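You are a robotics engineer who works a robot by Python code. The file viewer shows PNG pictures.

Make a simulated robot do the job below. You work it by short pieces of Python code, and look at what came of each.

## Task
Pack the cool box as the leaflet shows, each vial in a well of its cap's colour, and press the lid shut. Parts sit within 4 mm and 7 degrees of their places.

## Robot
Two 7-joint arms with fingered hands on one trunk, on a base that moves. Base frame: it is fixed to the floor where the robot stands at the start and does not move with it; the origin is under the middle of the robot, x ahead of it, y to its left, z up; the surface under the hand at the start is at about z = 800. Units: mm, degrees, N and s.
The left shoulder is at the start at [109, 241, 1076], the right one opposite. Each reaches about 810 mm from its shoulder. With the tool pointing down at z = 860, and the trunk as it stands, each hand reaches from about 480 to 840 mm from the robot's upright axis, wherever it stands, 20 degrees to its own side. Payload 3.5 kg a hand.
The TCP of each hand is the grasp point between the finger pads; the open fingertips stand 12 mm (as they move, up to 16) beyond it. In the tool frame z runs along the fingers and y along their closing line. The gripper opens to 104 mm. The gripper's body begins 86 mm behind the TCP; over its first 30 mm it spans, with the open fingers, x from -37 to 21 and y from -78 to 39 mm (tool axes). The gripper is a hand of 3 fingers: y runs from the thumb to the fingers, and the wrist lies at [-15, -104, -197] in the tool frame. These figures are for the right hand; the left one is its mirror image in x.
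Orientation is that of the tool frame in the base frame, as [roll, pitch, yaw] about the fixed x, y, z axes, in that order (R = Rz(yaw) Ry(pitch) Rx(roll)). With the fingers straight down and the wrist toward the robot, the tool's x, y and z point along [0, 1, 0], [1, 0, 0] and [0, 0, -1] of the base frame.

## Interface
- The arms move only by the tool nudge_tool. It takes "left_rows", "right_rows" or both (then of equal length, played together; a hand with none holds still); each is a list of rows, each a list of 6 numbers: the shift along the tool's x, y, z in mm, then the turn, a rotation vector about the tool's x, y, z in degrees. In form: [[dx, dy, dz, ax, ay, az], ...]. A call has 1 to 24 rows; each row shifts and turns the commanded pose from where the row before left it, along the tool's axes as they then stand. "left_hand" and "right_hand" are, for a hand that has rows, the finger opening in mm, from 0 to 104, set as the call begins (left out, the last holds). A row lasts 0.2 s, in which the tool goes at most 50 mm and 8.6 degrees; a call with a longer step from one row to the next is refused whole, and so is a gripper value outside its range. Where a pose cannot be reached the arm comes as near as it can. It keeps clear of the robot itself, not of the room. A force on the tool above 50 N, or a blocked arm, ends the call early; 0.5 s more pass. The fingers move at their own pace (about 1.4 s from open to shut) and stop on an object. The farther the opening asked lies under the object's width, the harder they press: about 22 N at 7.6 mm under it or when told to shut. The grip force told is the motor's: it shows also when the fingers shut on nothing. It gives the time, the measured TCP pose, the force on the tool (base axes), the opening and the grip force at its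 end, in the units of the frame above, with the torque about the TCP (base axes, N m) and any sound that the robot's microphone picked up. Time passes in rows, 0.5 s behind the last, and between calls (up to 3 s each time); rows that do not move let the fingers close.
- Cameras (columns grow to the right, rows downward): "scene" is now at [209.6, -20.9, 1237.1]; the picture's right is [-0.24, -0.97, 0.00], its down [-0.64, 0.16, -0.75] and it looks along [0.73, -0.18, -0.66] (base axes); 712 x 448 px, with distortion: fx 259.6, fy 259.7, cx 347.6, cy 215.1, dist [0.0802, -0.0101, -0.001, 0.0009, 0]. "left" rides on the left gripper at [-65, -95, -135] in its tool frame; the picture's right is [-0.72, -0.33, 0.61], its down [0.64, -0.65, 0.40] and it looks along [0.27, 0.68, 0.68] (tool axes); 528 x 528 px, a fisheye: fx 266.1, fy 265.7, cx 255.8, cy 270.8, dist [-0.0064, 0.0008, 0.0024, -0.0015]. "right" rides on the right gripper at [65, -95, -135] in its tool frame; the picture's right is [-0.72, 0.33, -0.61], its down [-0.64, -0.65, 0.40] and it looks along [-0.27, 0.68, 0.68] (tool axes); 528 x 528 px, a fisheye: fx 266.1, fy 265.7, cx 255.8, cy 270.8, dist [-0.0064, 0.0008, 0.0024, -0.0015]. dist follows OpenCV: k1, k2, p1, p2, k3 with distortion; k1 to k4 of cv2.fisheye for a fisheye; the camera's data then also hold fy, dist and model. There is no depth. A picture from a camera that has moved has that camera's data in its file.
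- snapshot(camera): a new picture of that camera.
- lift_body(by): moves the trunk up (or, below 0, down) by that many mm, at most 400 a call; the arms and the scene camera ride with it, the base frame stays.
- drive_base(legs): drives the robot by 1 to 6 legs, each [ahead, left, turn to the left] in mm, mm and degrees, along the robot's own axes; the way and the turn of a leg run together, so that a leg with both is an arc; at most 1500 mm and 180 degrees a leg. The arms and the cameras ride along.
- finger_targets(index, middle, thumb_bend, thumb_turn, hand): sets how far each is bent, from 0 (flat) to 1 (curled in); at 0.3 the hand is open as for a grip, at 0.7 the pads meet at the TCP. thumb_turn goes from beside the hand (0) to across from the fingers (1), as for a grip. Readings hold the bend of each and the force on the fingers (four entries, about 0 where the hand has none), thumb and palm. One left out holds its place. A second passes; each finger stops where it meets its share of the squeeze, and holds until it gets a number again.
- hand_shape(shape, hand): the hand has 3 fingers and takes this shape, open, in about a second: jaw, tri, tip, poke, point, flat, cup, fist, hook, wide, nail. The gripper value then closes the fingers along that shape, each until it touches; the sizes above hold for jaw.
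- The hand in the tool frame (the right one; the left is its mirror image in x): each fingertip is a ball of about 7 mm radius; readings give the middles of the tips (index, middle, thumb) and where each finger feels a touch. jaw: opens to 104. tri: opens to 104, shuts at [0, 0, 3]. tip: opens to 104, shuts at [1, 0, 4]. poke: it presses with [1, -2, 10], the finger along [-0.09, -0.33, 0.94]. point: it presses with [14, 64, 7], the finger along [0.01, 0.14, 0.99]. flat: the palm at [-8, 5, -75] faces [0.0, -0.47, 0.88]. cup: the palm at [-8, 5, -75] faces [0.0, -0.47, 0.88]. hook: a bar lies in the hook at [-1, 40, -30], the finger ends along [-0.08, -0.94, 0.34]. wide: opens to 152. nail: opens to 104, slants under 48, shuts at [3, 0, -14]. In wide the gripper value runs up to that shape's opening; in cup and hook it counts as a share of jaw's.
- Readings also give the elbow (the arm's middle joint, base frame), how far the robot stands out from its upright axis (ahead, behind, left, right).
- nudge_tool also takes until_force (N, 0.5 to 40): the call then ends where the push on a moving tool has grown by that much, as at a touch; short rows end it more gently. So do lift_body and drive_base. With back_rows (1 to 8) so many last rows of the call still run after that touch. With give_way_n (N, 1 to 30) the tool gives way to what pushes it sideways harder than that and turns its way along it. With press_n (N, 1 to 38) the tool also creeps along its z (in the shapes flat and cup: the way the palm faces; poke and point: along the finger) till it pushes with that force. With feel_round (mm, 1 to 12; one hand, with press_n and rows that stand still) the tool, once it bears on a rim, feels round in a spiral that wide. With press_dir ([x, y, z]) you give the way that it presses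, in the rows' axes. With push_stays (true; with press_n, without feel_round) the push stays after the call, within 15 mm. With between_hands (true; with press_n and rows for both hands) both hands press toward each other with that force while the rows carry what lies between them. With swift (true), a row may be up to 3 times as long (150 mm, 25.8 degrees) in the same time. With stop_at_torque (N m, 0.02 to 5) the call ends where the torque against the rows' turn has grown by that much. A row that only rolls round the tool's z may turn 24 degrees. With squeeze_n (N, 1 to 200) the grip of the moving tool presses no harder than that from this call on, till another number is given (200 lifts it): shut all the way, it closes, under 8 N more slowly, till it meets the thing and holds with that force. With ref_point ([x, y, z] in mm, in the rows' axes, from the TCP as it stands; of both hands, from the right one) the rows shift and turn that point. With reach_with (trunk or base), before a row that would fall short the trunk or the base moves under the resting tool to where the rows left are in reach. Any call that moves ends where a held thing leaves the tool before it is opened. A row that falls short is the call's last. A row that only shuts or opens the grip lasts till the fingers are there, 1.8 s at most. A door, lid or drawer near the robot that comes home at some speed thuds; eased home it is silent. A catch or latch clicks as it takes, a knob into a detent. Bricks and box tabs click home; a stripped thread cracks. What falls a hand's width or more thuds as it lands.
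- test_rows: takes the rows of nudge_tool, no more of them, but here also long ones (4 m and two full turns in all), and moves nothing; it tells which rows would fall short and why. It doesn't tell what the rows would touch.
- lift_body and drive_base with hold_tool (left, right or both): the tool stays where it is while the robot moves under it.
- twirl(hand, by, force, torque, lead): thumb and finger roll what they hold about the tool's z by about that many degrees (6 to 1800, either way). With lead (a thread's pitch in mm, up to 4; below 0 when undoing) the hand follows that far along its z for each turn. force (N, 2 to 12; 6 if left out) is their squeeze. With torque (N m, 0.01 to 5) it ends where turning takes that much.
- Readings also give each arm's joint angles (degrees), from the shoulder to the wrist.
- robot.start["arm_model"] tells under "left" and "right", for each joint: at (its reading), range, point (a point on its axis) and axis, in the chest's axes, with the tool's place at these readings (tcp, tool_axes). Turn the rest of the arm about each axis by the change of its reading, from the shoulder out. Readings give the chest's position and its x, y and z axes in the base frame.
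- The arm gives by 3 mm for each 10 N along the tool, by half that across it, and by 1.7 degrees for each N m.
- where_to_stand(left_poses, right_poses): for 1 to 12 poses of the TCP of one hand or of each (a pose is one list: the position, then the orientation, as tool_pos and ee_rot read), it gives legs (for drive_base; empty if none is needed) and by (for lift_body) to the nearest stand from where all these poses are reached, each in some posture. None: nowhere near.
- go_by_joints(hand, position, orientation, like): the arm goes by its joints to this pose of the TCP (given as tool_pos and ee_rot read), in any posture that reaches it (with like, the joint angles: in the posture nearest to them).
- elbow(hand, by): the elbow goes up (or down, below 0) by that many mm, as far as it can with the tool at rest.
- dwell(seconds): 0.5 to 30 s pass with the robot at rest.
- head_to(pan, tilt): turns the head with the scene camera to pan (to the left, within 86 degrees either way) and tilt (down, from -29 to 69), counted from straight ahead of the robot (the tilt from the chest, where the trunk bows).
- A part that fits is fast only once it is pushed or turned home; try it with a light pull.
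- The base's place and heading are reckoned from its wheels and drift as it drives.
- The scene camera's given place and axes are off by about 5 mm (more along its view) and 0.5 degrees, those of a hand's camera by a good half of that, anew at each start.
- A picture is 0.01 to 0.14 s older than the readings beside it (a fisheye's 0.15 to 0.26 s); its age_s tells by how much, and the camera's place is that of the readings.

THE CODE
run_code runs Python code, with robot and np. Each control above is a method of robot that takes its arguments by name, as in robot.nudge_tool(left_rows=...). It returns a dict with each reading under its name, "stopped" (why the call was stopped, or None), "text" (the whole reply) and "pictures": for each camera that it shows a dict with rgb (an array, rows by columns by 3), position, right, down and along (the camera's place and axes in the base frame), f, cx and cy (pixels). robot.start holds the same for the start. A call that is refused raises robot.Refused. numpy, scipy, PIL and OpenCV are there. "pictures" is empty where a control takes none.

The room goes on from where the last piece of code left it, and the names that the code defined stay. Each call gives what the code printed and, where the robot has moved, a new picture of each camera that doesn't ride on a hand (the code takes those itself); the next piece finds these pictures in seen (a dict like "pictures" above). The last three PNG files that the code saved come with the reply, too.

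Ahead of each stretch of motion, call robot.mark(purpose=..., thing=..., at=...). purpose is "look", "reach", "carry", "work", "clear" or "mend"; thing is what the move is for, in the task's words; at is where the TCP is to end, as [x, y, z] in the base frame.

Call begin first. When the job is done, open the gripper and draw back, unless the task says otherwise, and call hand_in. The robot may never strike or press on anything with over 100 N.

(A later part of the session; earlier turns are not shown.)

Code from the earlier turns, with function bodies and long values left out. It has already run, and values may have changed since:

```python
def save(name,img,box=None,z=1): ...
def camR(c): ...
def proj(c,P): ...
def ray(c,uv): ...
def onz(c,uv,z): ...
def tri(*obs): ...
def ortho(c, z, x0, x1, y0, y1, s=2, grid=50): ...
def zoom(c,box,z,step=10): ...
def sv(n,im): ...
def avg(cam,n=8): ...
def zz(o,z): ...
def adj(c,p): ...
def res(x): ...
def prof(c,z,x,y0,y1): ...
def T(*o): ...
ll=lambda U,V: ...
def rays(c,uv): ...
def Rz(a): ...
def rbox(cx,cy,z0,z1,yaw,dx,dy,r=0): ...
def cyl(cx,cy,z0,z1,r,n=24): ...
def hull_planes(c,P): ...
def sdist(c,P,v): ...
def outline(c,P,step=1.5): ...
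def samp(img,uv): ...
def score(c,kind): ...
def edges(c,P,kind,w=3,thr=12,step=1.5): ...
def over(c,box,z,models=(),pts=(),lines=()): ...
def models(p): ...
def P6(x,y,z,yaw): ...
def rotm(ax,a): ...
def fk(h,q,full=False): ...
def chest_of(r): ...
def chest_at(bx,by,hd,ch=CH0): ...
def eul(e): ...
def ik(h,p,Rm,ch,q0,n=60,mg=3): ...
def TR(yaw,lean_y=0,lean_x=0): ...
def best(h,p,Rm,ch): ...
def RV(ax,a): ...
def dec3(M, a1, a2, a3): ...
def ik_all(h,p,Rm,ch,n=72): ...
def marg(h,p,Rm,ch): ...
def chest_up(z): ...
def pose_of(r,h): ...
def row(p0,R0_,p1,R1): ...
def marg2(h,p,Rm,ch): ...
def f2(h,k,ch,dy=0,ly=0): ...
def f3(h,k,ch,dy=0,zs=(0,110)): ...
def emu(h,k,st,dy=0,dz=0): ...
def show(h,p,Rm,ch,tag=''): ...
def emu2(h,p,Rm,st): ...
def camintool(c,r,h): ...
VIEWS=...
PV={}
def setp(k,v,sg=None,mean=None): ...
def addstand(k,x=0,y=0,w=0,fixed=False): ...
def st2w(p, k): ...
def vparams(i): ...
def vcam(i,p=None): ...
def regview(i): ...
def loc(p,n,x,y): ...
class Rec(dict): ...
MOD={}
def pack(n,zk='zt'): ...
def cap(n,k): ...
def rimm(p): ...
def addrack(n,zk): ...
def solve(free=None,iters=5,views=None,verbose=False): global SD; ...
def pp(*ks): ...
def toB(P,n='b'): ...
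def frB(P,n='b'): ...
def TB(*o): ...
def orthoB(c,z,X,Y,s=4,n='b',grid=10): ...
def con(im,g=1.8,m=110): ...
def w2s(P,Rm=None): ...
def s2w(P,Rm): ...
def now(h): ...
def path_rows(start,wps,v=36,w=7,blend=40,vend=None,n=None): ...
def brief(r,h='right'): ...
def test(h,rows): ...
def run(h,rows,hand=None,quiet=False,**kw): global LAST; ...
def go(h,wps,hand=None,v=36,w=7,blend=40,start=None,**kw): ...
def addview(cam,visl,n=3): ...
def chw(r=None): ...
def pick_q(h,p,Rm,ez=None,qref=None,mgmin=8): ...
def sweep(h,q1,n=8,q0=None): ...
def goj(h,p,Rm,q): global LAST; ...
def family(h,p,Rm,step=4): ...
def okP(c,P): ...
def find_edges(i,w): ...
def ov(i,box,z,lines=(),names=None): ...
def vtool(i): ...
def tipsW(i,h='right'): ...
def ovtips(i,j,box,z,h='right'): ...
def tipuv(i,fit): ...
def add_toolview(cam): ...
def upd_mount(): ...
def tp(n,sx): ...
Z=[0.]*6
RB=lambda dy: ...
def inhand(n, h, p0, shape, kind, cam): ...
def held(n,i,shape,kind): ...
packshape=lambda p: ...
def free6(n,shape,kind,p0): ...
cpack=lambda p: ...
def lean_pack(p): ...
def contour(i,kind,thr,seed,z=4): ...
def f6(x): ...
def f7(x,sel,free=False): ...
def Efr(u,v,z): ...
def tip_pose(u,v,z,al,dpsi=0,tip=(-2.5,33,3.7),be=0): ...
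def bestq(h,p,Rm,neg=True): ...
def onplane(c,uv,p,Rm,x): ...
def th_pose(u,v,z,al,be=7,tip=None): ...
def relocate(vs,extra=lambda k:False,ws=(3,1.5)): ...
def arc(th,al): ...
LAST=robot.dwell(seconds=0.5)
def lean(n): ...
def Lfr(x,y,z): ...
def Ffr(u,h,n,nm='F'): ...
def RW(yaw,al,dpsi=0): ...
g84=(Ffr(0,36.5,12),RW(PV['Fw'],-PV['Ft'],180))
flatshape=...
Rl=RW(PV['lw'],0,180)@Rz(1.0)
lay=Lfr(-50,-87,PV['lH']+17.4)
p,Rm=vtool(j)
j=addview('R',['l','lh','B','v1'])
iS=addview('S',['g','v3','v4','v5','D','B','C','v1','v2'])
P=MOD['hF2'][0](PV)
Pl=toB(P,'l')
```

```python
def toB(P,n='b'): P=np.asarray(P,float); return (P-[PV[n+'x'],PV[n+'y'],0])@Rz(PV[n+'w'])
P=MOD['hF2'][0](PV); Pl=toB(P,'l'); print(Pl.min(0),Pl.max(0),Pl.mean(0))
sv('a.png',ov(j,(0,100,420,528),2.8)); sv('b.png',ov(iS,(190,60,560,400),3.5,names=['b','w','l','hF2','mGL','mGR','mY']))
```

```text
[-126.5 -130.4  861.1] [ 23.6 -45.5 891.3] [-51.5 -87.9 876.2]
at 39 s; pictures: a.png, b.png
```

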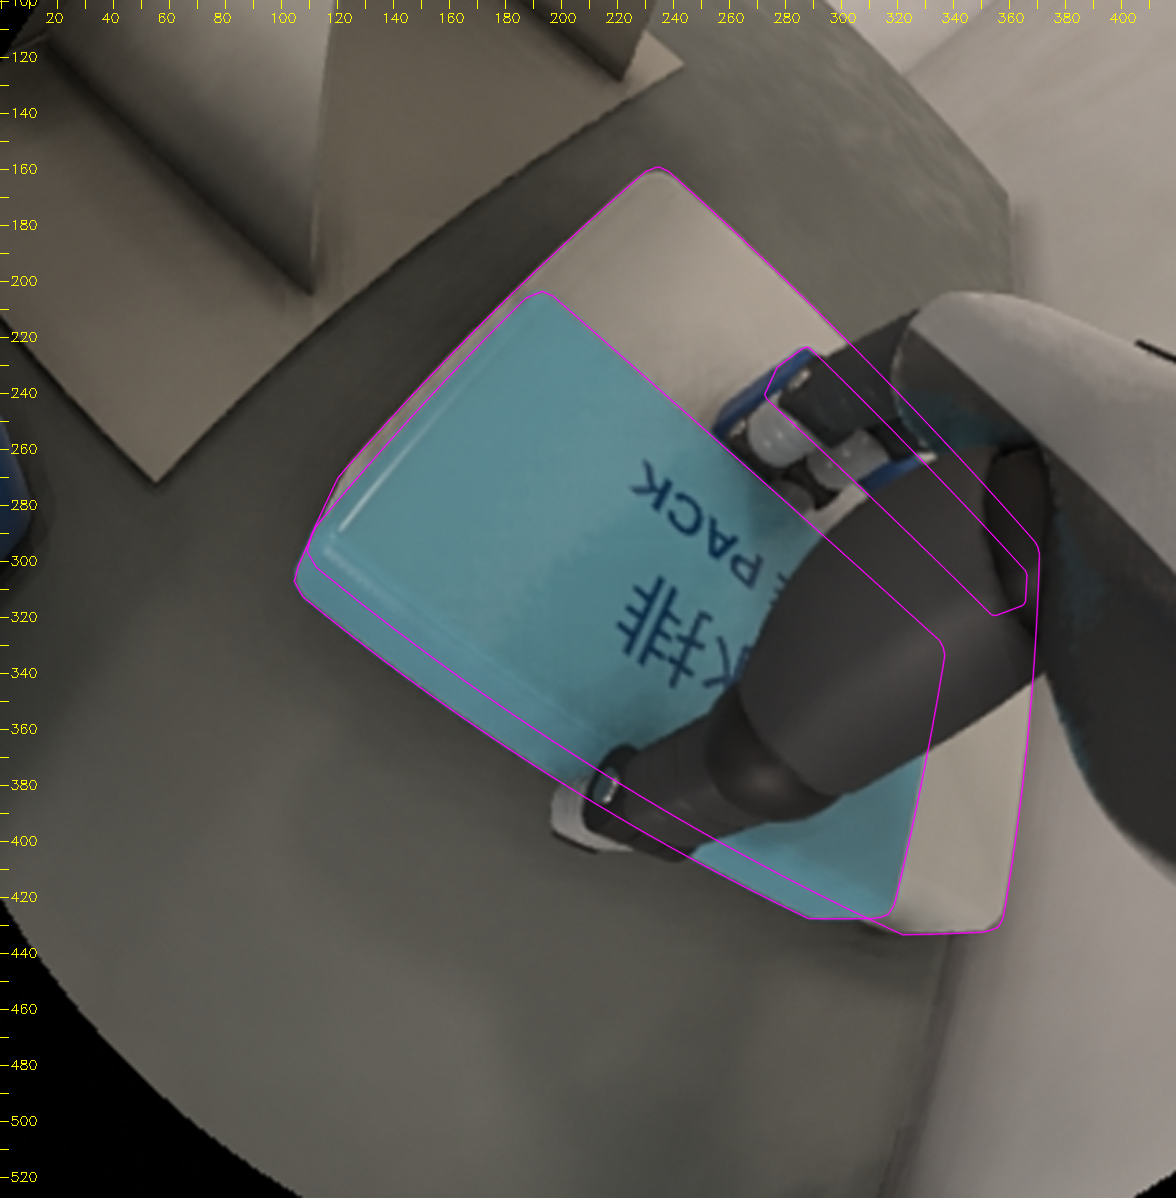

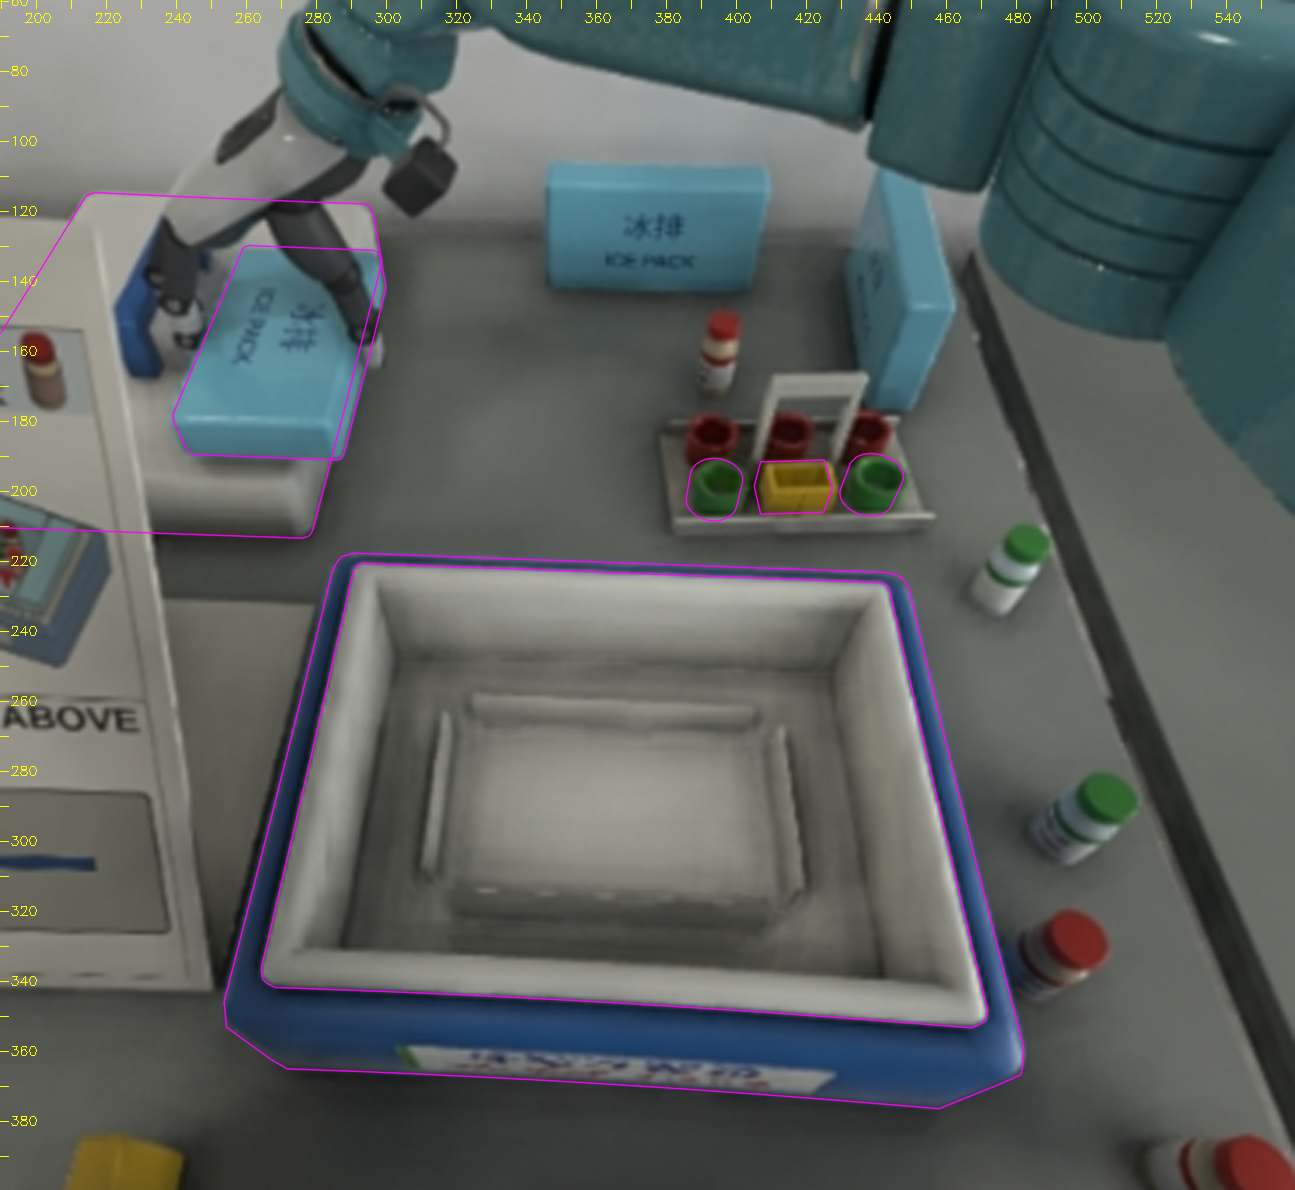

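```python
p,Rm=vtool(j); sh=Rz(PV['lw'])@[0,2,0]
rows=[row(p,Rm,p+sh+[0,0,-4],Rm)]+[row(p,Rm,p+[0,0,-2.2],Rm)]*4
run('right',rows,until_force=4.5)
```

```text
t 41.1 stop: stopped in row 5 (right hand): the force on the tool changed by as much as was asked; the commanded pose now lies on the row's line, as far along as the tool got | W [781.4 -81.3 868.5] [-179.9    0.2  174.2] F [-0.7, 0.5, -0.6] T [0.08, 0.02, 0.01] w 83.6 g 22.5
   tips [[6.3, 45.8, 3.8], [-9.8, 46.9, 4.5], [-0.7, -47.9, 3.6]] ff [13.8, 6.8, 0.1, 0.0, 20.2, 0.1] q [105.1, 6.2, -93.6, 54.7, 111.2, -54.8, -32.4] elb [611.2, -409.1, 1078.8]
   > right_touch: [[6.0, 42.1, 4.1], [-10.1, 42.3, 4.4], [-0.3, -43.1, -4.9]]
   > right joints allow a turn about the tool's z of: [120.0, -20.0]
   > stopped in row 5 (right hand): the force on the tool changed by as much as was asked; the commanded pose now lies on the row's line, as far along as the tool got
at 41 s; pictures: scene
```

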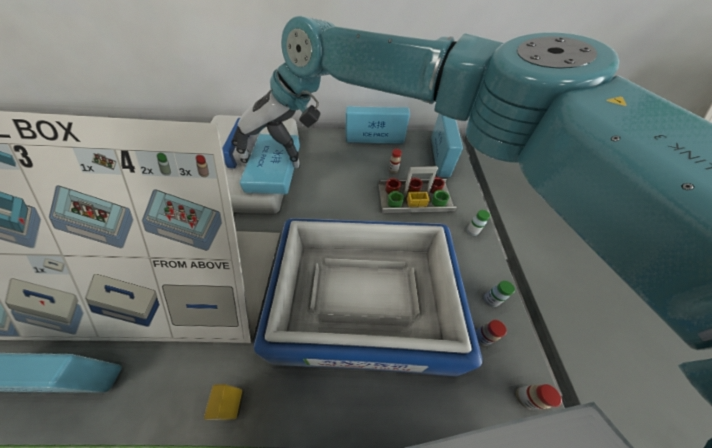

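```python
run('right',[Z],hand=100,quiet=True)
p,Rm=now('right')
go('right',[(p+[0,0,42],Rm)],v=24)
j=addview('R',['l','lh','B','v1']); iS=addview('S',['g','v3','v4','v5','D','B','C','v1','v2','b','w'])
for k,v in dict(Gx=783,Gy=-81.5,Gw=-4.8,Gz=851.5).items(): setp(k,v,10)
MOD['G']=(lambda p:rbox(p['Gx'],p['Gy'],p['Gz'],p['Gz']+p['pT'],p['Gw'],p['pL'],p['pH'],p['pr']),'cyan')
for i in (j,iS): VIEWS[i]['vis'].append('G')
relocate([j,iS],lambda k:k[0]=='G',(4,2,1.5)); pp('Gx','Gy','Gw','Gz'); print(toB([PV['Gx'],PV['Gy'],0],'l'))
def Gfr(u,d,z): return np.array([PV['Gx'],PV['Gy'],PV['Gz']])+Rz(PV['Gw'])@[u,d-PV['pH']/2,z]
gw=PV['Gw']; pre=(Gfr(1,-22,30),RW(gw,62))
wps=[(Gfr(0,-20,100),RW(gw,8,150)),(Gfr(5,-65,105),RW(gw,28,85)),(Gfr(3,-55,75),RW(gw,52,25)),pre]
rows=path_rows(vtool(j),wps,v=40,w=8,blend=60); test('right',rows)
sv('a.png',ov(j,(0,100,420,528),2.8))
```

```text
4 rows: every row is in reach
t 43.6 stop: None | W [781.1 -81.4 911.4] [-179.8    0.3  174.2] F [0.4, -0.3, 0.2] T [0.01, 0.0, 0.02] w 97.3 g 0.0
   tips [[6.3, 56.0, 4.1], [-10.7, 56.3, 4.1], [-0.3, -58.5, 1.5]] ff [0.0, 0.1, 0.0, 0.0, 0.0, 0.1] q [108.7, 5.9, -91.1, 53.7, 111.7, -59.3, -31.2] elb [616.6, -406.4, 1098.1]
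   > right joints allow a turn about the tool's z of: [120.0, -20.0]
Gx=781.6(0.2) Gy=-82.6(0.2) Gw=-4.93(0.12) Gz=852.6(0.3)
[-50.9 -87.    0. ]
Traceback (most recent call last):
  File "code55", line 13, in <module>
    rows=path_rows(vtool(j),wps,v=40,w=8,blend=60); test('right',rows)
                                                    ~~~~^^^^^^^^^^^^^^
  File "code19", line 41, in test
    t=robot.test_rows(**{h+'_rows':rows})['text']; print(len(rows),'rows:',t.split('\n')[0]); return 'every row' in t
      ~~~~~~~~~~~~~~~^^^^^^^^^^^^^^^^^^^^
Refused: the rows must be a list of 1 to 24 entries
at 44 s; pictures: scene
```

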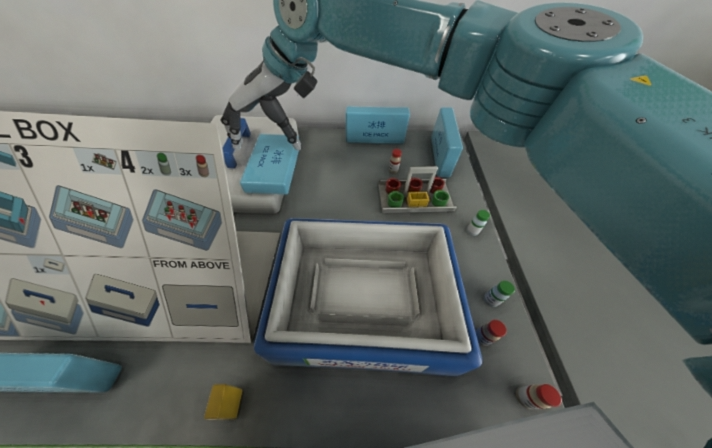

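```python
def sweep2(h,q1,n=8):
    q0=np.array(LAST[h+'_joint angles']); ch=chw(); tips=np.array(LAST[h+'_fingertips'])
    for t in np.linspace(0,1,n+1):
        P,Ro,pts,_=fk(h,q0+(q1-q0)*t,True); Rm=ch[1]@Ro; p=ch[1]@P+ch[0]
        print('  tcp',np.round(p),'fing',np.round(p+Rm@tips[0]),'thumb',np.round(p+Rm@tips[2]),'cam',np.round(p+Rm@[65 if h=='right' else -65,-95,-135]),'elb',np.round(ch[1]@pts[3]+ch[0]))
pre2=(Gfr(1,-45,78),RW(gw,62))
q,mg,E_=pick_q('right',*pre2,ez=1160,mgmin=14); print(q,mg,E_); sweep2('right',q)
```

```text
[ 124.8   27.4 -113.4   85.6  120.8  -55.6  152.7] 19.2528751356532 [ 598.  -523.6 1162.2]
  tcp [783. -82. 911.] fing [783. -25. 907.] thumb [ 778. -140.  910.] cam [ 708. -169. 1046.] elb [ 614. -406. 1098.]
  tcp [771. -90. 918.] fing [786. -36. 912.] thumb [ 748. -144.  920.] cam [ 703. -155. 1069.] elb [ 615. -421. 1107.]
  tcp [761. -96. 926.] fing [791. -49. 915.] thumb [ 723. -140.  934.] cam [ 709. -142. 1089.] elb [ 615. -435. 1116.]
  tcp [ 755. -101.  932.] fing [796. -66. 915.] thumb [ 708. -131.  949.] cam [ 725. -134. 1104.] elb [ 615. -450. 1124.]
  tcp [ 754. -107.  938.] fing [800. -86. 911.] thumb [ 704. -121.  965.] cam [ 750. -135. 1113.] elb [ 613. -464. 1133.]
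  tcp [ 757. -115.  941.] fing [ 801. -110.  905.] thumb [ 712. -113.  978.] cam [ 778. -147. 1114.] elb [ 611. -479. 1141.]
  tcp [ 763. -128.  941.] fing [ 799. -136.  898.] thumb [ 729. -112.  986.] cam [ 805. -171. 1108.] elb [ 607. -494. 1149.]
  tcp [ 770. -146.  938.] fing [ 792. -164.  889.] thumb [ 753. -120.  987.] cam [ 825. -206. 1095.] elb [ 603. -509. 1156.]
  tcp [ 775. -169.  931.] fing [ 780. -193.  879.] thumb [ 777. -141.  981.] cam [ 834. -249. 1078.] elb [ 598. -524. 1162.]
at 44 s; pictures: none, as the robot has not moved
```

```python
pre2=(Gfr(1,-45,100),RW(gw,62))
robot.mark(purpose='mend',thing='ice pack',at=[float(x) for x in Gfr(1,30,19)])
q,mg,E_=pick_q('right',*pre2,ez=1170,mgmin=14); goj('right',*pre2,q)
go('right',[(Gfr(1,-30,24),RW(gw,62)),(Gfr(1,-8,19),RW(gw,62))],hand=52,v=20,blend=25)
j=addview('R',['l','lh','G']); iS=addview('S',['g','v3','v4','v5','D','C','v2','b','w','G'])
relocate([j,iS],lambda k:False,(5,3,1.5))
p,Rm=vtool(j); inG=lambda P:Rz(-gw)@(P-Gfr(0,0,0)); print('tcp',inG(p),'tips',[inG(t) for t in tipsW(j)])
sv('a.png',ov(j,(80,130,420,480),3.4)); sv('b.png',ovtips(iS,j,(220,80,400,220),7))
```

```text
t 47.5 stop: None | W [ 774.7 -168.9  953.6] [-118.     0.    -5.1] F [0.2, 0.2, 0.5] T [0.01, 0.02, 0.02] w 97.3 g 0.0
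   tips [[6.3, 56.0, 4.1], [-10.7, 56.3, 4.1], [-0.3, -58.5, 1.5]] ff [0.1, 0.0, 0.0, 0.1, 0.0, 0.0] q [128.1, 26.8, -114.5, 84.8, 124.1, -57.0, 151.9] elb [591.7, -522.2, 1176.5]
7 rows: every row is in reach
t 49.4 stop: None | W [ 777.3 -133.2  870. ] [-118.     0.    -4.9] F [-0.2, -0.2, 0.1] T [0.01, 0.0, 0.04] w 51.0 g 0.1
   tips [[6.2, 32.8, 3.9], [-11.3, 32.2, 4.5], [-0.7, -32.5, 2.8]] ff [0.0, 0.0, 0.0, 0.0, 0.0, 0.1] q [118.2, 20.1, -115.8, 80.1, 118.5, -49.3, 153.3] elb [609.5, -483.6, 1130.7]
   > right joints allow a turn about the tool's z of: [70.0, -130.0]
tcp [ 0.5 -7.4 17.8] tips [array([  6.7, -19.3, -13. ]), array([-10.8, -18.5, -12.7]), array([-0.2, 10.3, 45.2])]
at 49 s; pictures: scene, a.png, b.png
```

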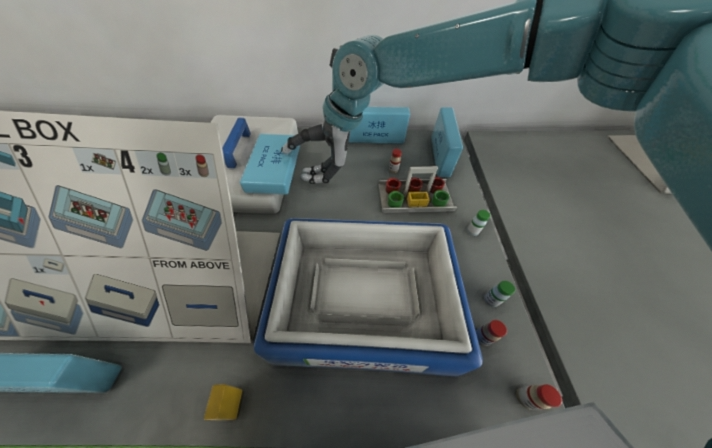

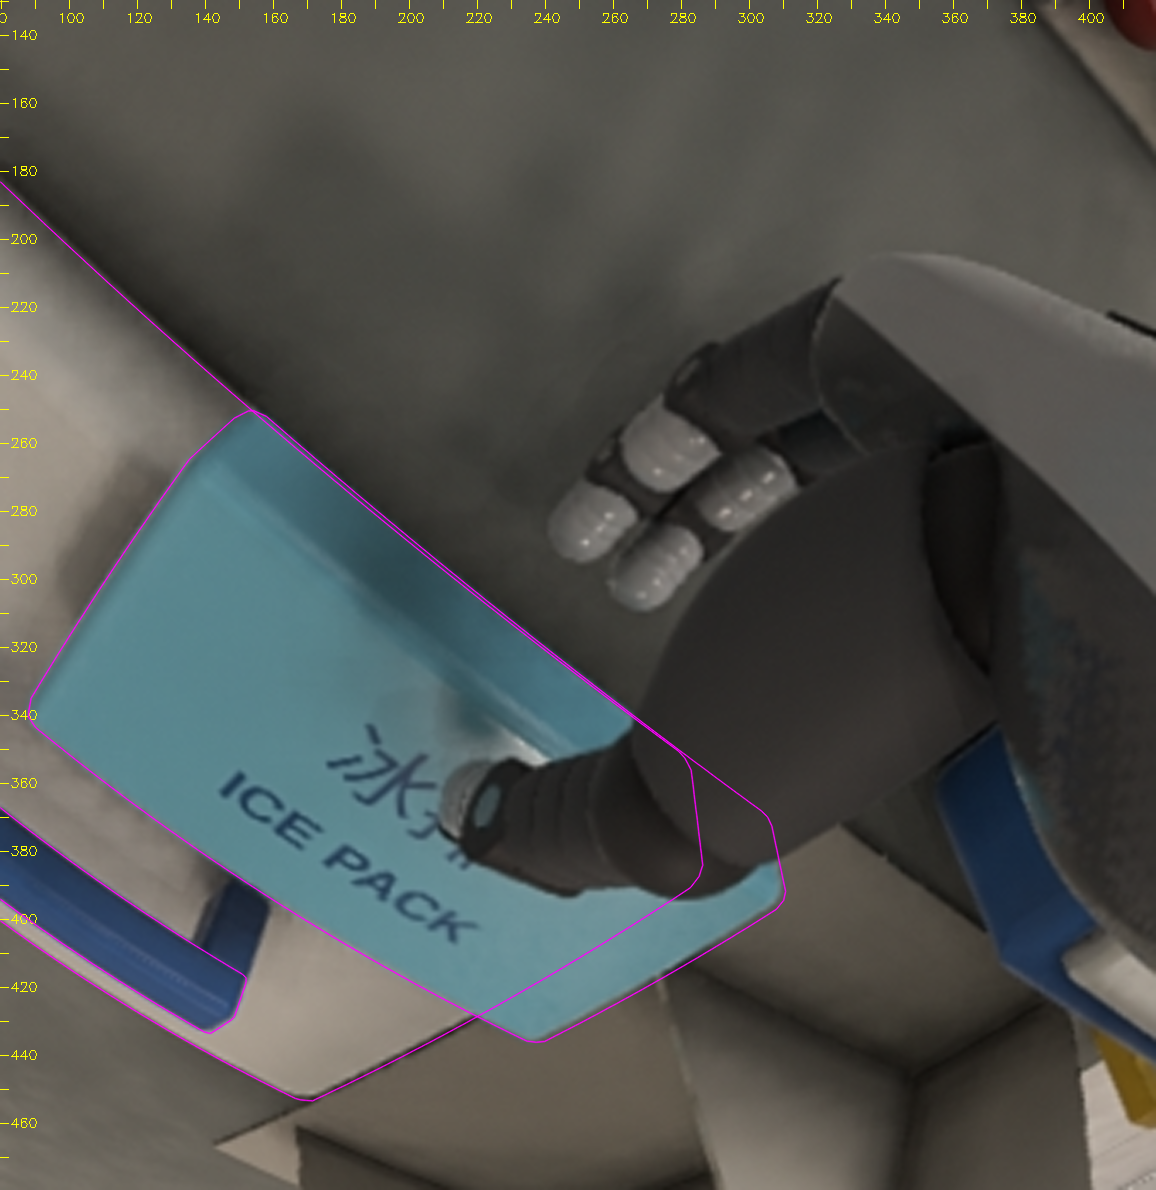

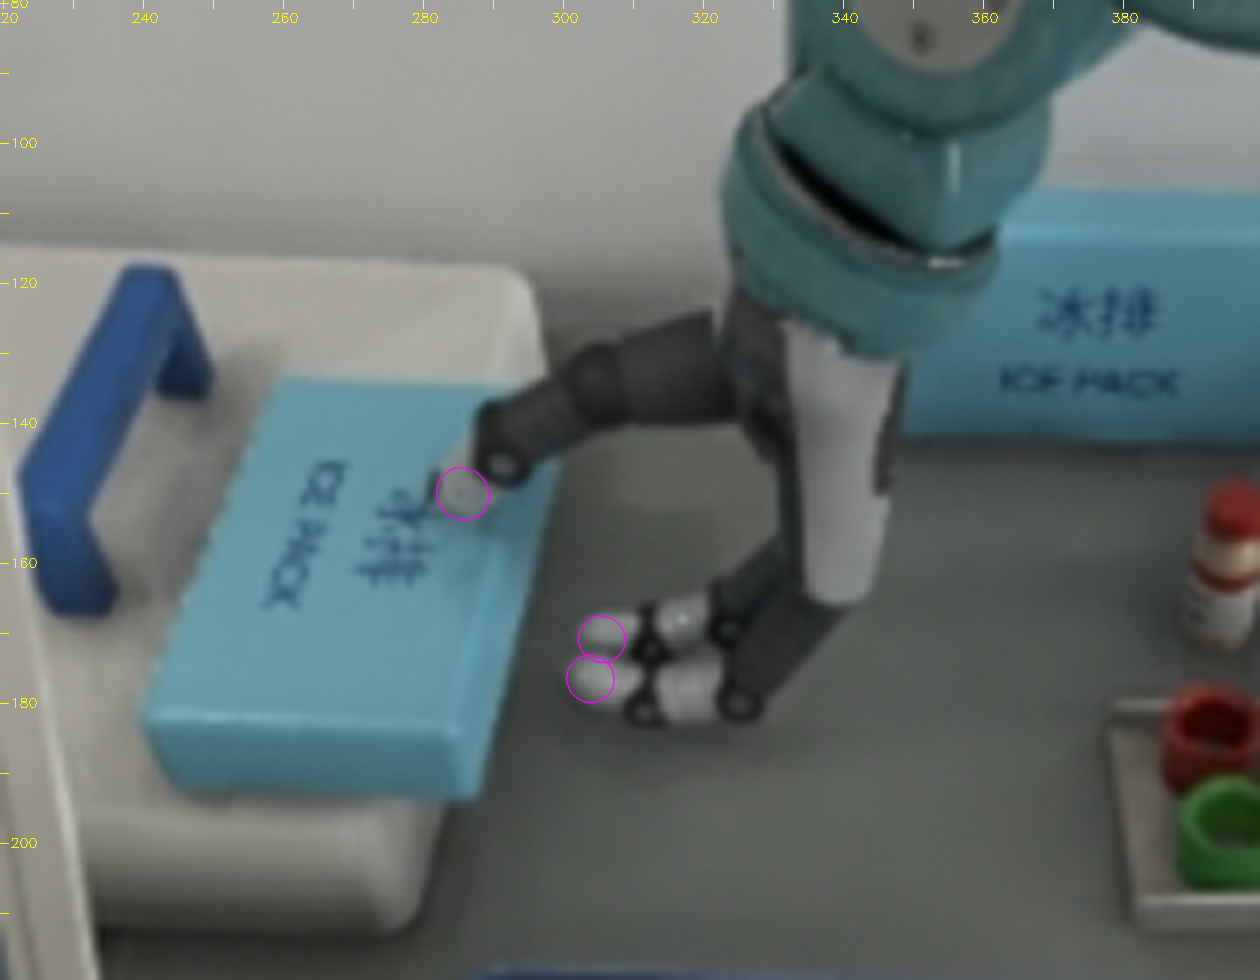

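```python
Rg=RW(gw,62)
go('right',[(Gfr(0.5,30,18.5),Rg)],start=vtool(j),v=12,until_force=3.5)
if not LAST['stopped']:
    go('right',[(Gfr(0.5,30.5,41),Rg)],start=(Gfr(0.5,30,18.5),Rg),v=8)
    j=addview('R',['l','lh']); relocate([j])
    sv('a.png',ov(j,(60,130,420,500),3.2))
```

```text
6 rows: every row is in reach
t 51.4 stop: None | W [782.6 -96.8 871.1] [-118.     0.    -4.9] F [0.2, -0.1, -0.4] T [0.0, 0.02, 0.03] w 51.5 g 0.2
   tips [[6.2, 32.8, 3.9], [-10.6, 33.1, 3.6], [-0.1, -33.5, 3.0]] ff [0.1, 0.0, 0.1, 0.0, 0.0, 0.1] q [116.3, 13.7, -113.9, 73.0, 119.0, -50.9, 153.7] elb [615.2, -448.1, 1126.6]
   > right joints allow a turn about the tool's z of: [60.0, -130.0]
5 rows: every row is in reach
t 52.8 stop: None | W [781.5 -94.7 894.8] [-118.    -0.1   -4.9] F [0.1, -0.8, -2.8] T [0.03, 0.0, -0.02] w 52.4 g 0.0
   tips [[5.6, 34.1, 3.8], [-10.9, 34.3, 3.8], [-0.1, -33.5, 3.0]] ff [1.1, 0.8, 0.0, 0.1, 0.0, 0.1] q [118.7, 13.6, -113.6, 72.7, 121.0, -52.7, 153.4] elb [613.6, -449.6, 1137.5]
   > right_touch: [[6.2, 27.9, 2.8], [-10.7, 28.0, 3.0], -]
   > right joints allow a turn about the tool's z of: [60.0, -130.0]
at 53 s; pictures: scene, a.png
```

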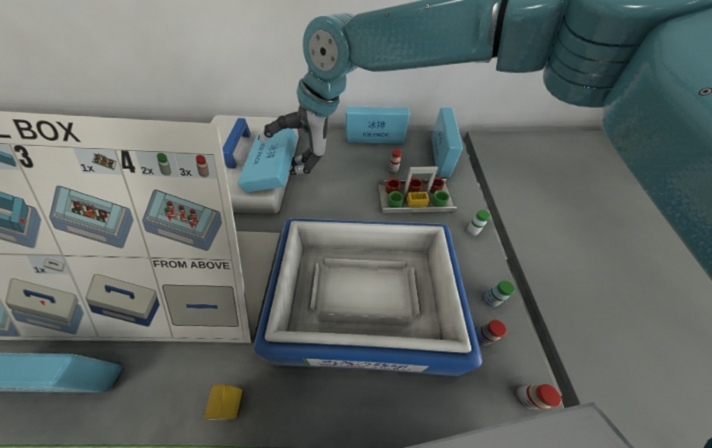

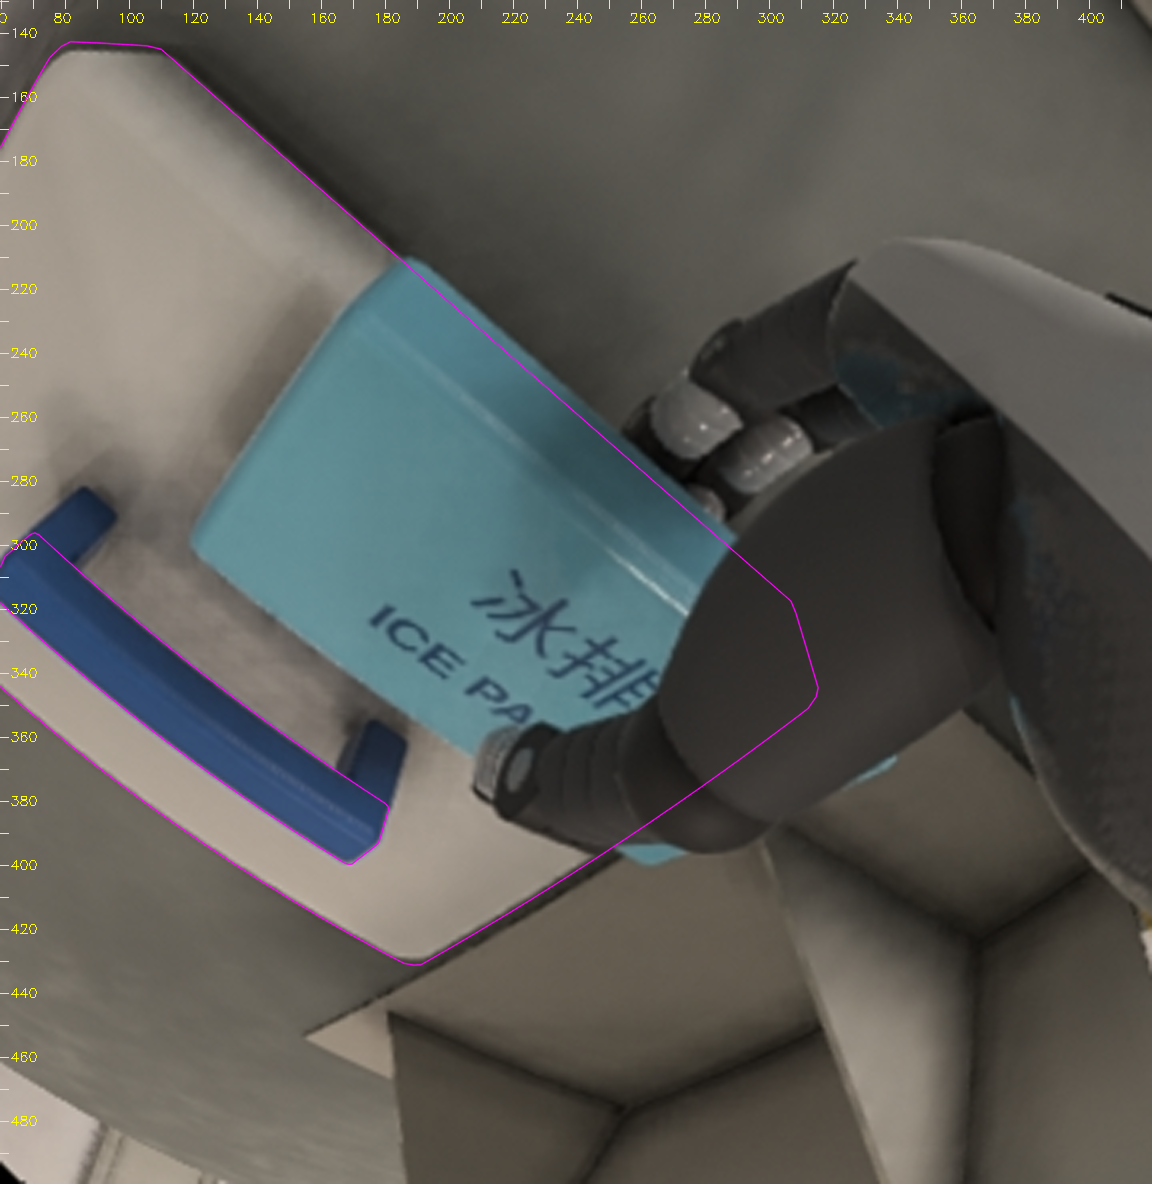

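```python
run('right',[Z],hand=0,quiet=True); run('right',[Z]*2)
j=addview('R',['l','lh']); iS=addview('S',['g','v3','v4','v5','D','C','v2','b','w']); relocate([j,iS])
topshape=lambda p:rbox(0,0,0,p['pH'],0,p['pL'],p['pT'],p['pr'])   # origin: middle of the pack's top face
inhand('hG','right',[0,0,-17,0,0,0],None,None,None)
MOD['hG']=held('hG',j,topshape,'cyan')
for i in (j,iS): VIEWS[i]['vis'].append('hG')
relocate([j,iS],lambda k:k[:2]=='hG',(8,5,3,1.5)); pp(*[f'hG{a}' for a in range(6)])
sv('a.png',ov(j,(60,130,420,500),3.2)); sv('b.png',ov(iS,(220,80,400,220),6))
```

```text
t 56.7 stop: None | W [781.7 -94.6 894.4] [-118.1   -0.1   -5.1] F [0.4, -0.4, 0.0] T [0.0, -0.03, -0.01] w 32.3 g 21.7
   tips [[5.7, 30.0, 3.8], [-11.7, 30.8, 3.6], [0.2, -8.7, 1.4]] ff [11.8, 6.2, 0.1, 0.0, 16.0, 0.0] q [118.6, 13.6, -113.6, 72.7, 120.9, -52.7, 153.4] elb [613.6, -449.6, 1137.5]
   > right_touch: [[5.7, 26.2, 2.8], [-10.7, 26.1, 3.4], [0.9, -3.7, 2.4]]
   > right joints allow a turn about the tool's z of: [60.0, -130.0]
hG0=-1.00(0.16) hG1=15.6(0.3) hG2=-17.5(0.3) hG3=12.2(0.3) hG4=-0.32(0.19) hG5=-0.50(0.17)
at 57 s; pictures: scene, a.png, b.png
```

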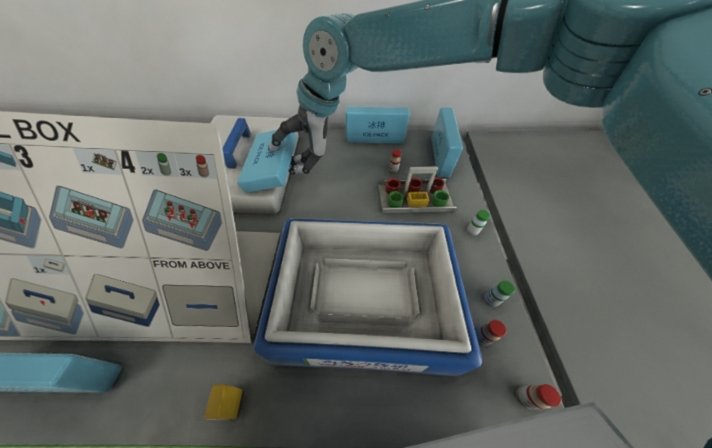

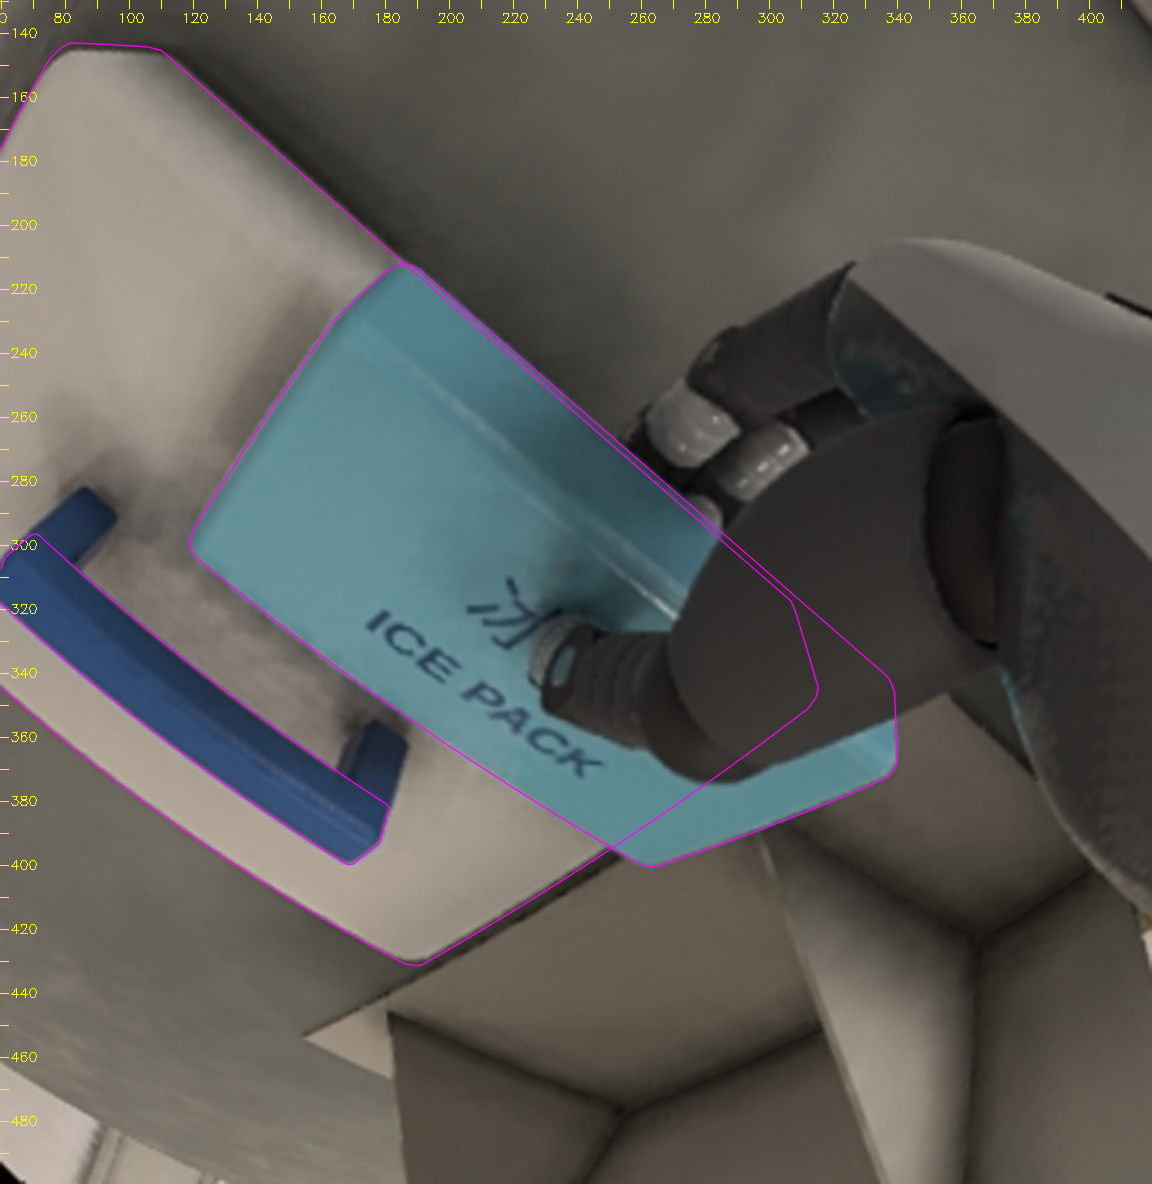

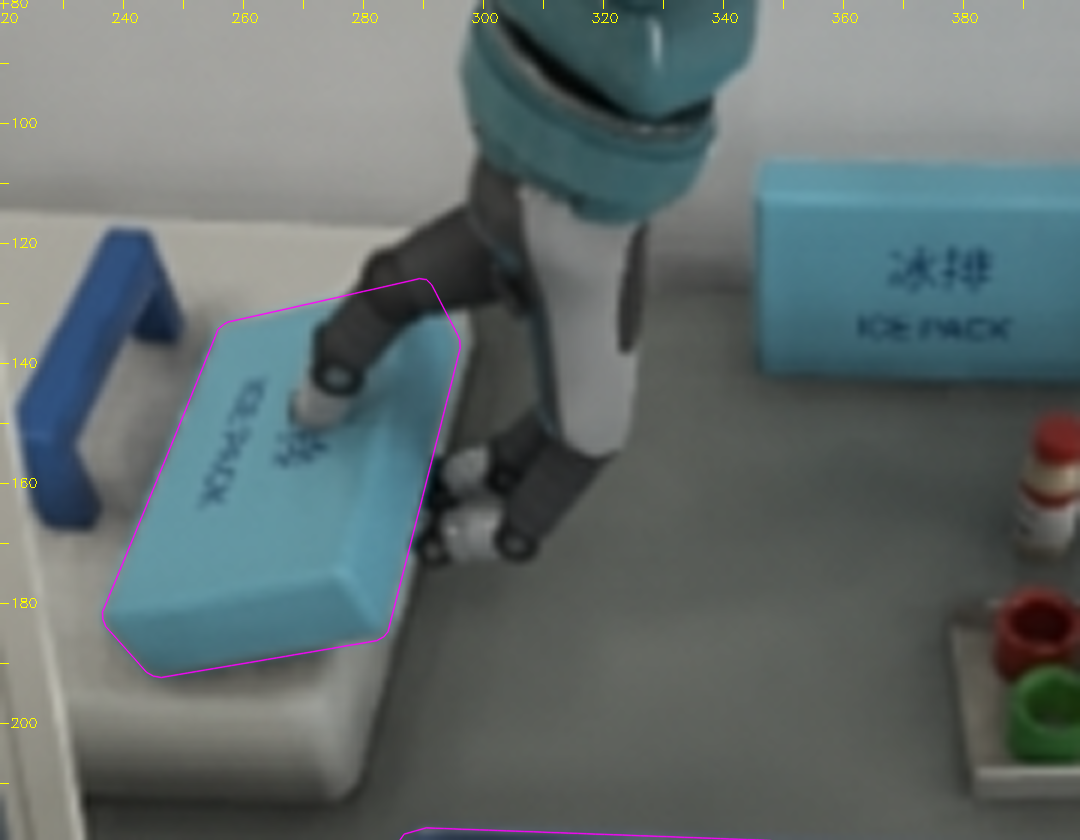

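```python
p,Rm=vtool(j)
robot.mark(purpose='carry',thing='ice pack',at=[float(x) for x in frB([60,0,895])])
wps=[(p+[0,2,24],RW(gw,50)),(p+[-12,-30,62],RW(gw+10,35)),(np.array([715,-215,985.]),RW(35,8))]
for w_ in wps: print(bestq('right',*w_)[:2])
go('right',wps,start=(p,Rm),v=18,w=5,blend=25)
j=addview('R',['B','C','v1']); iS=addview('S',['g','v3','v4','v5','D','v2','b','w','l']); relocate([j,iS])
inhand('hH','right',[PV[f'hG{a}'] for a in range(6)],None,None,None); MOD['hH']=held('hH',j,topshape,'cyan')
for i in (j,iS): VIEWS[i]['vis'].append('hH')
relocate([j,iS],lambda k:k[:2]=='hH',(10,8,5,3,1.5)); pp(*[f'hH{a}' for a in range(6)])
sv('a.png',ov(j,(60,130,420,500),3.2)); sv('b.png',ov(iS,(220,20,460,260),5))
```

```text
(array([ 127. ,    2.2, -123. ,   61.6,  132.7,  -64.1,  150.5]), np.float64(21.52575871455076))
(array([ 123.3,    0.4, -105.3,   53. ,  112.9,  -91.5,  144.8]), np.float64(23.376955811172138))
(array([ 144.4,    4.3, -121.4,   84.8,  111.7,  -90.8,  129.9]), np.float64(24.181574056966426))
17 rows: every row is in reach
t 60.6 stop: None | W [ 714.1 -216.7  985.2] [-172.1    0.    35.2] F [0.2, 0.0, -3.6] T [-0.02, 0.01, -0.01] w 31.2 g 22.3
   tips [[5.7, 30.0, 3.8], [-10.8, 30.0, 4.6], [0.2, -8.7, 1.4]] ff [11.3, 5.7, 0.1, 0.0, 16.0, 0.0] q [142.6, 6.0, -118.1, 85.2, 108.9, -93.6, 130.7] elb [559.9, -417.9, 1247.7]
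   > right_touch: [[6.2, 26.5, 2.6], [-10.8, 25.8, 3.0], [-0.6, -4.8, 2.2]]
   > right joints allow a turn about the tool's z of: [60.0, -220.0]
hH0=-1.08(0.15) hH1=14.5(0.3) hH2=-16.6(0.2) hH3=9.7(0.2) hH4=-0.38(0.20) hH5=-0.28(0.16)
at 61 s; pictures: scene, a.png, b.png
```

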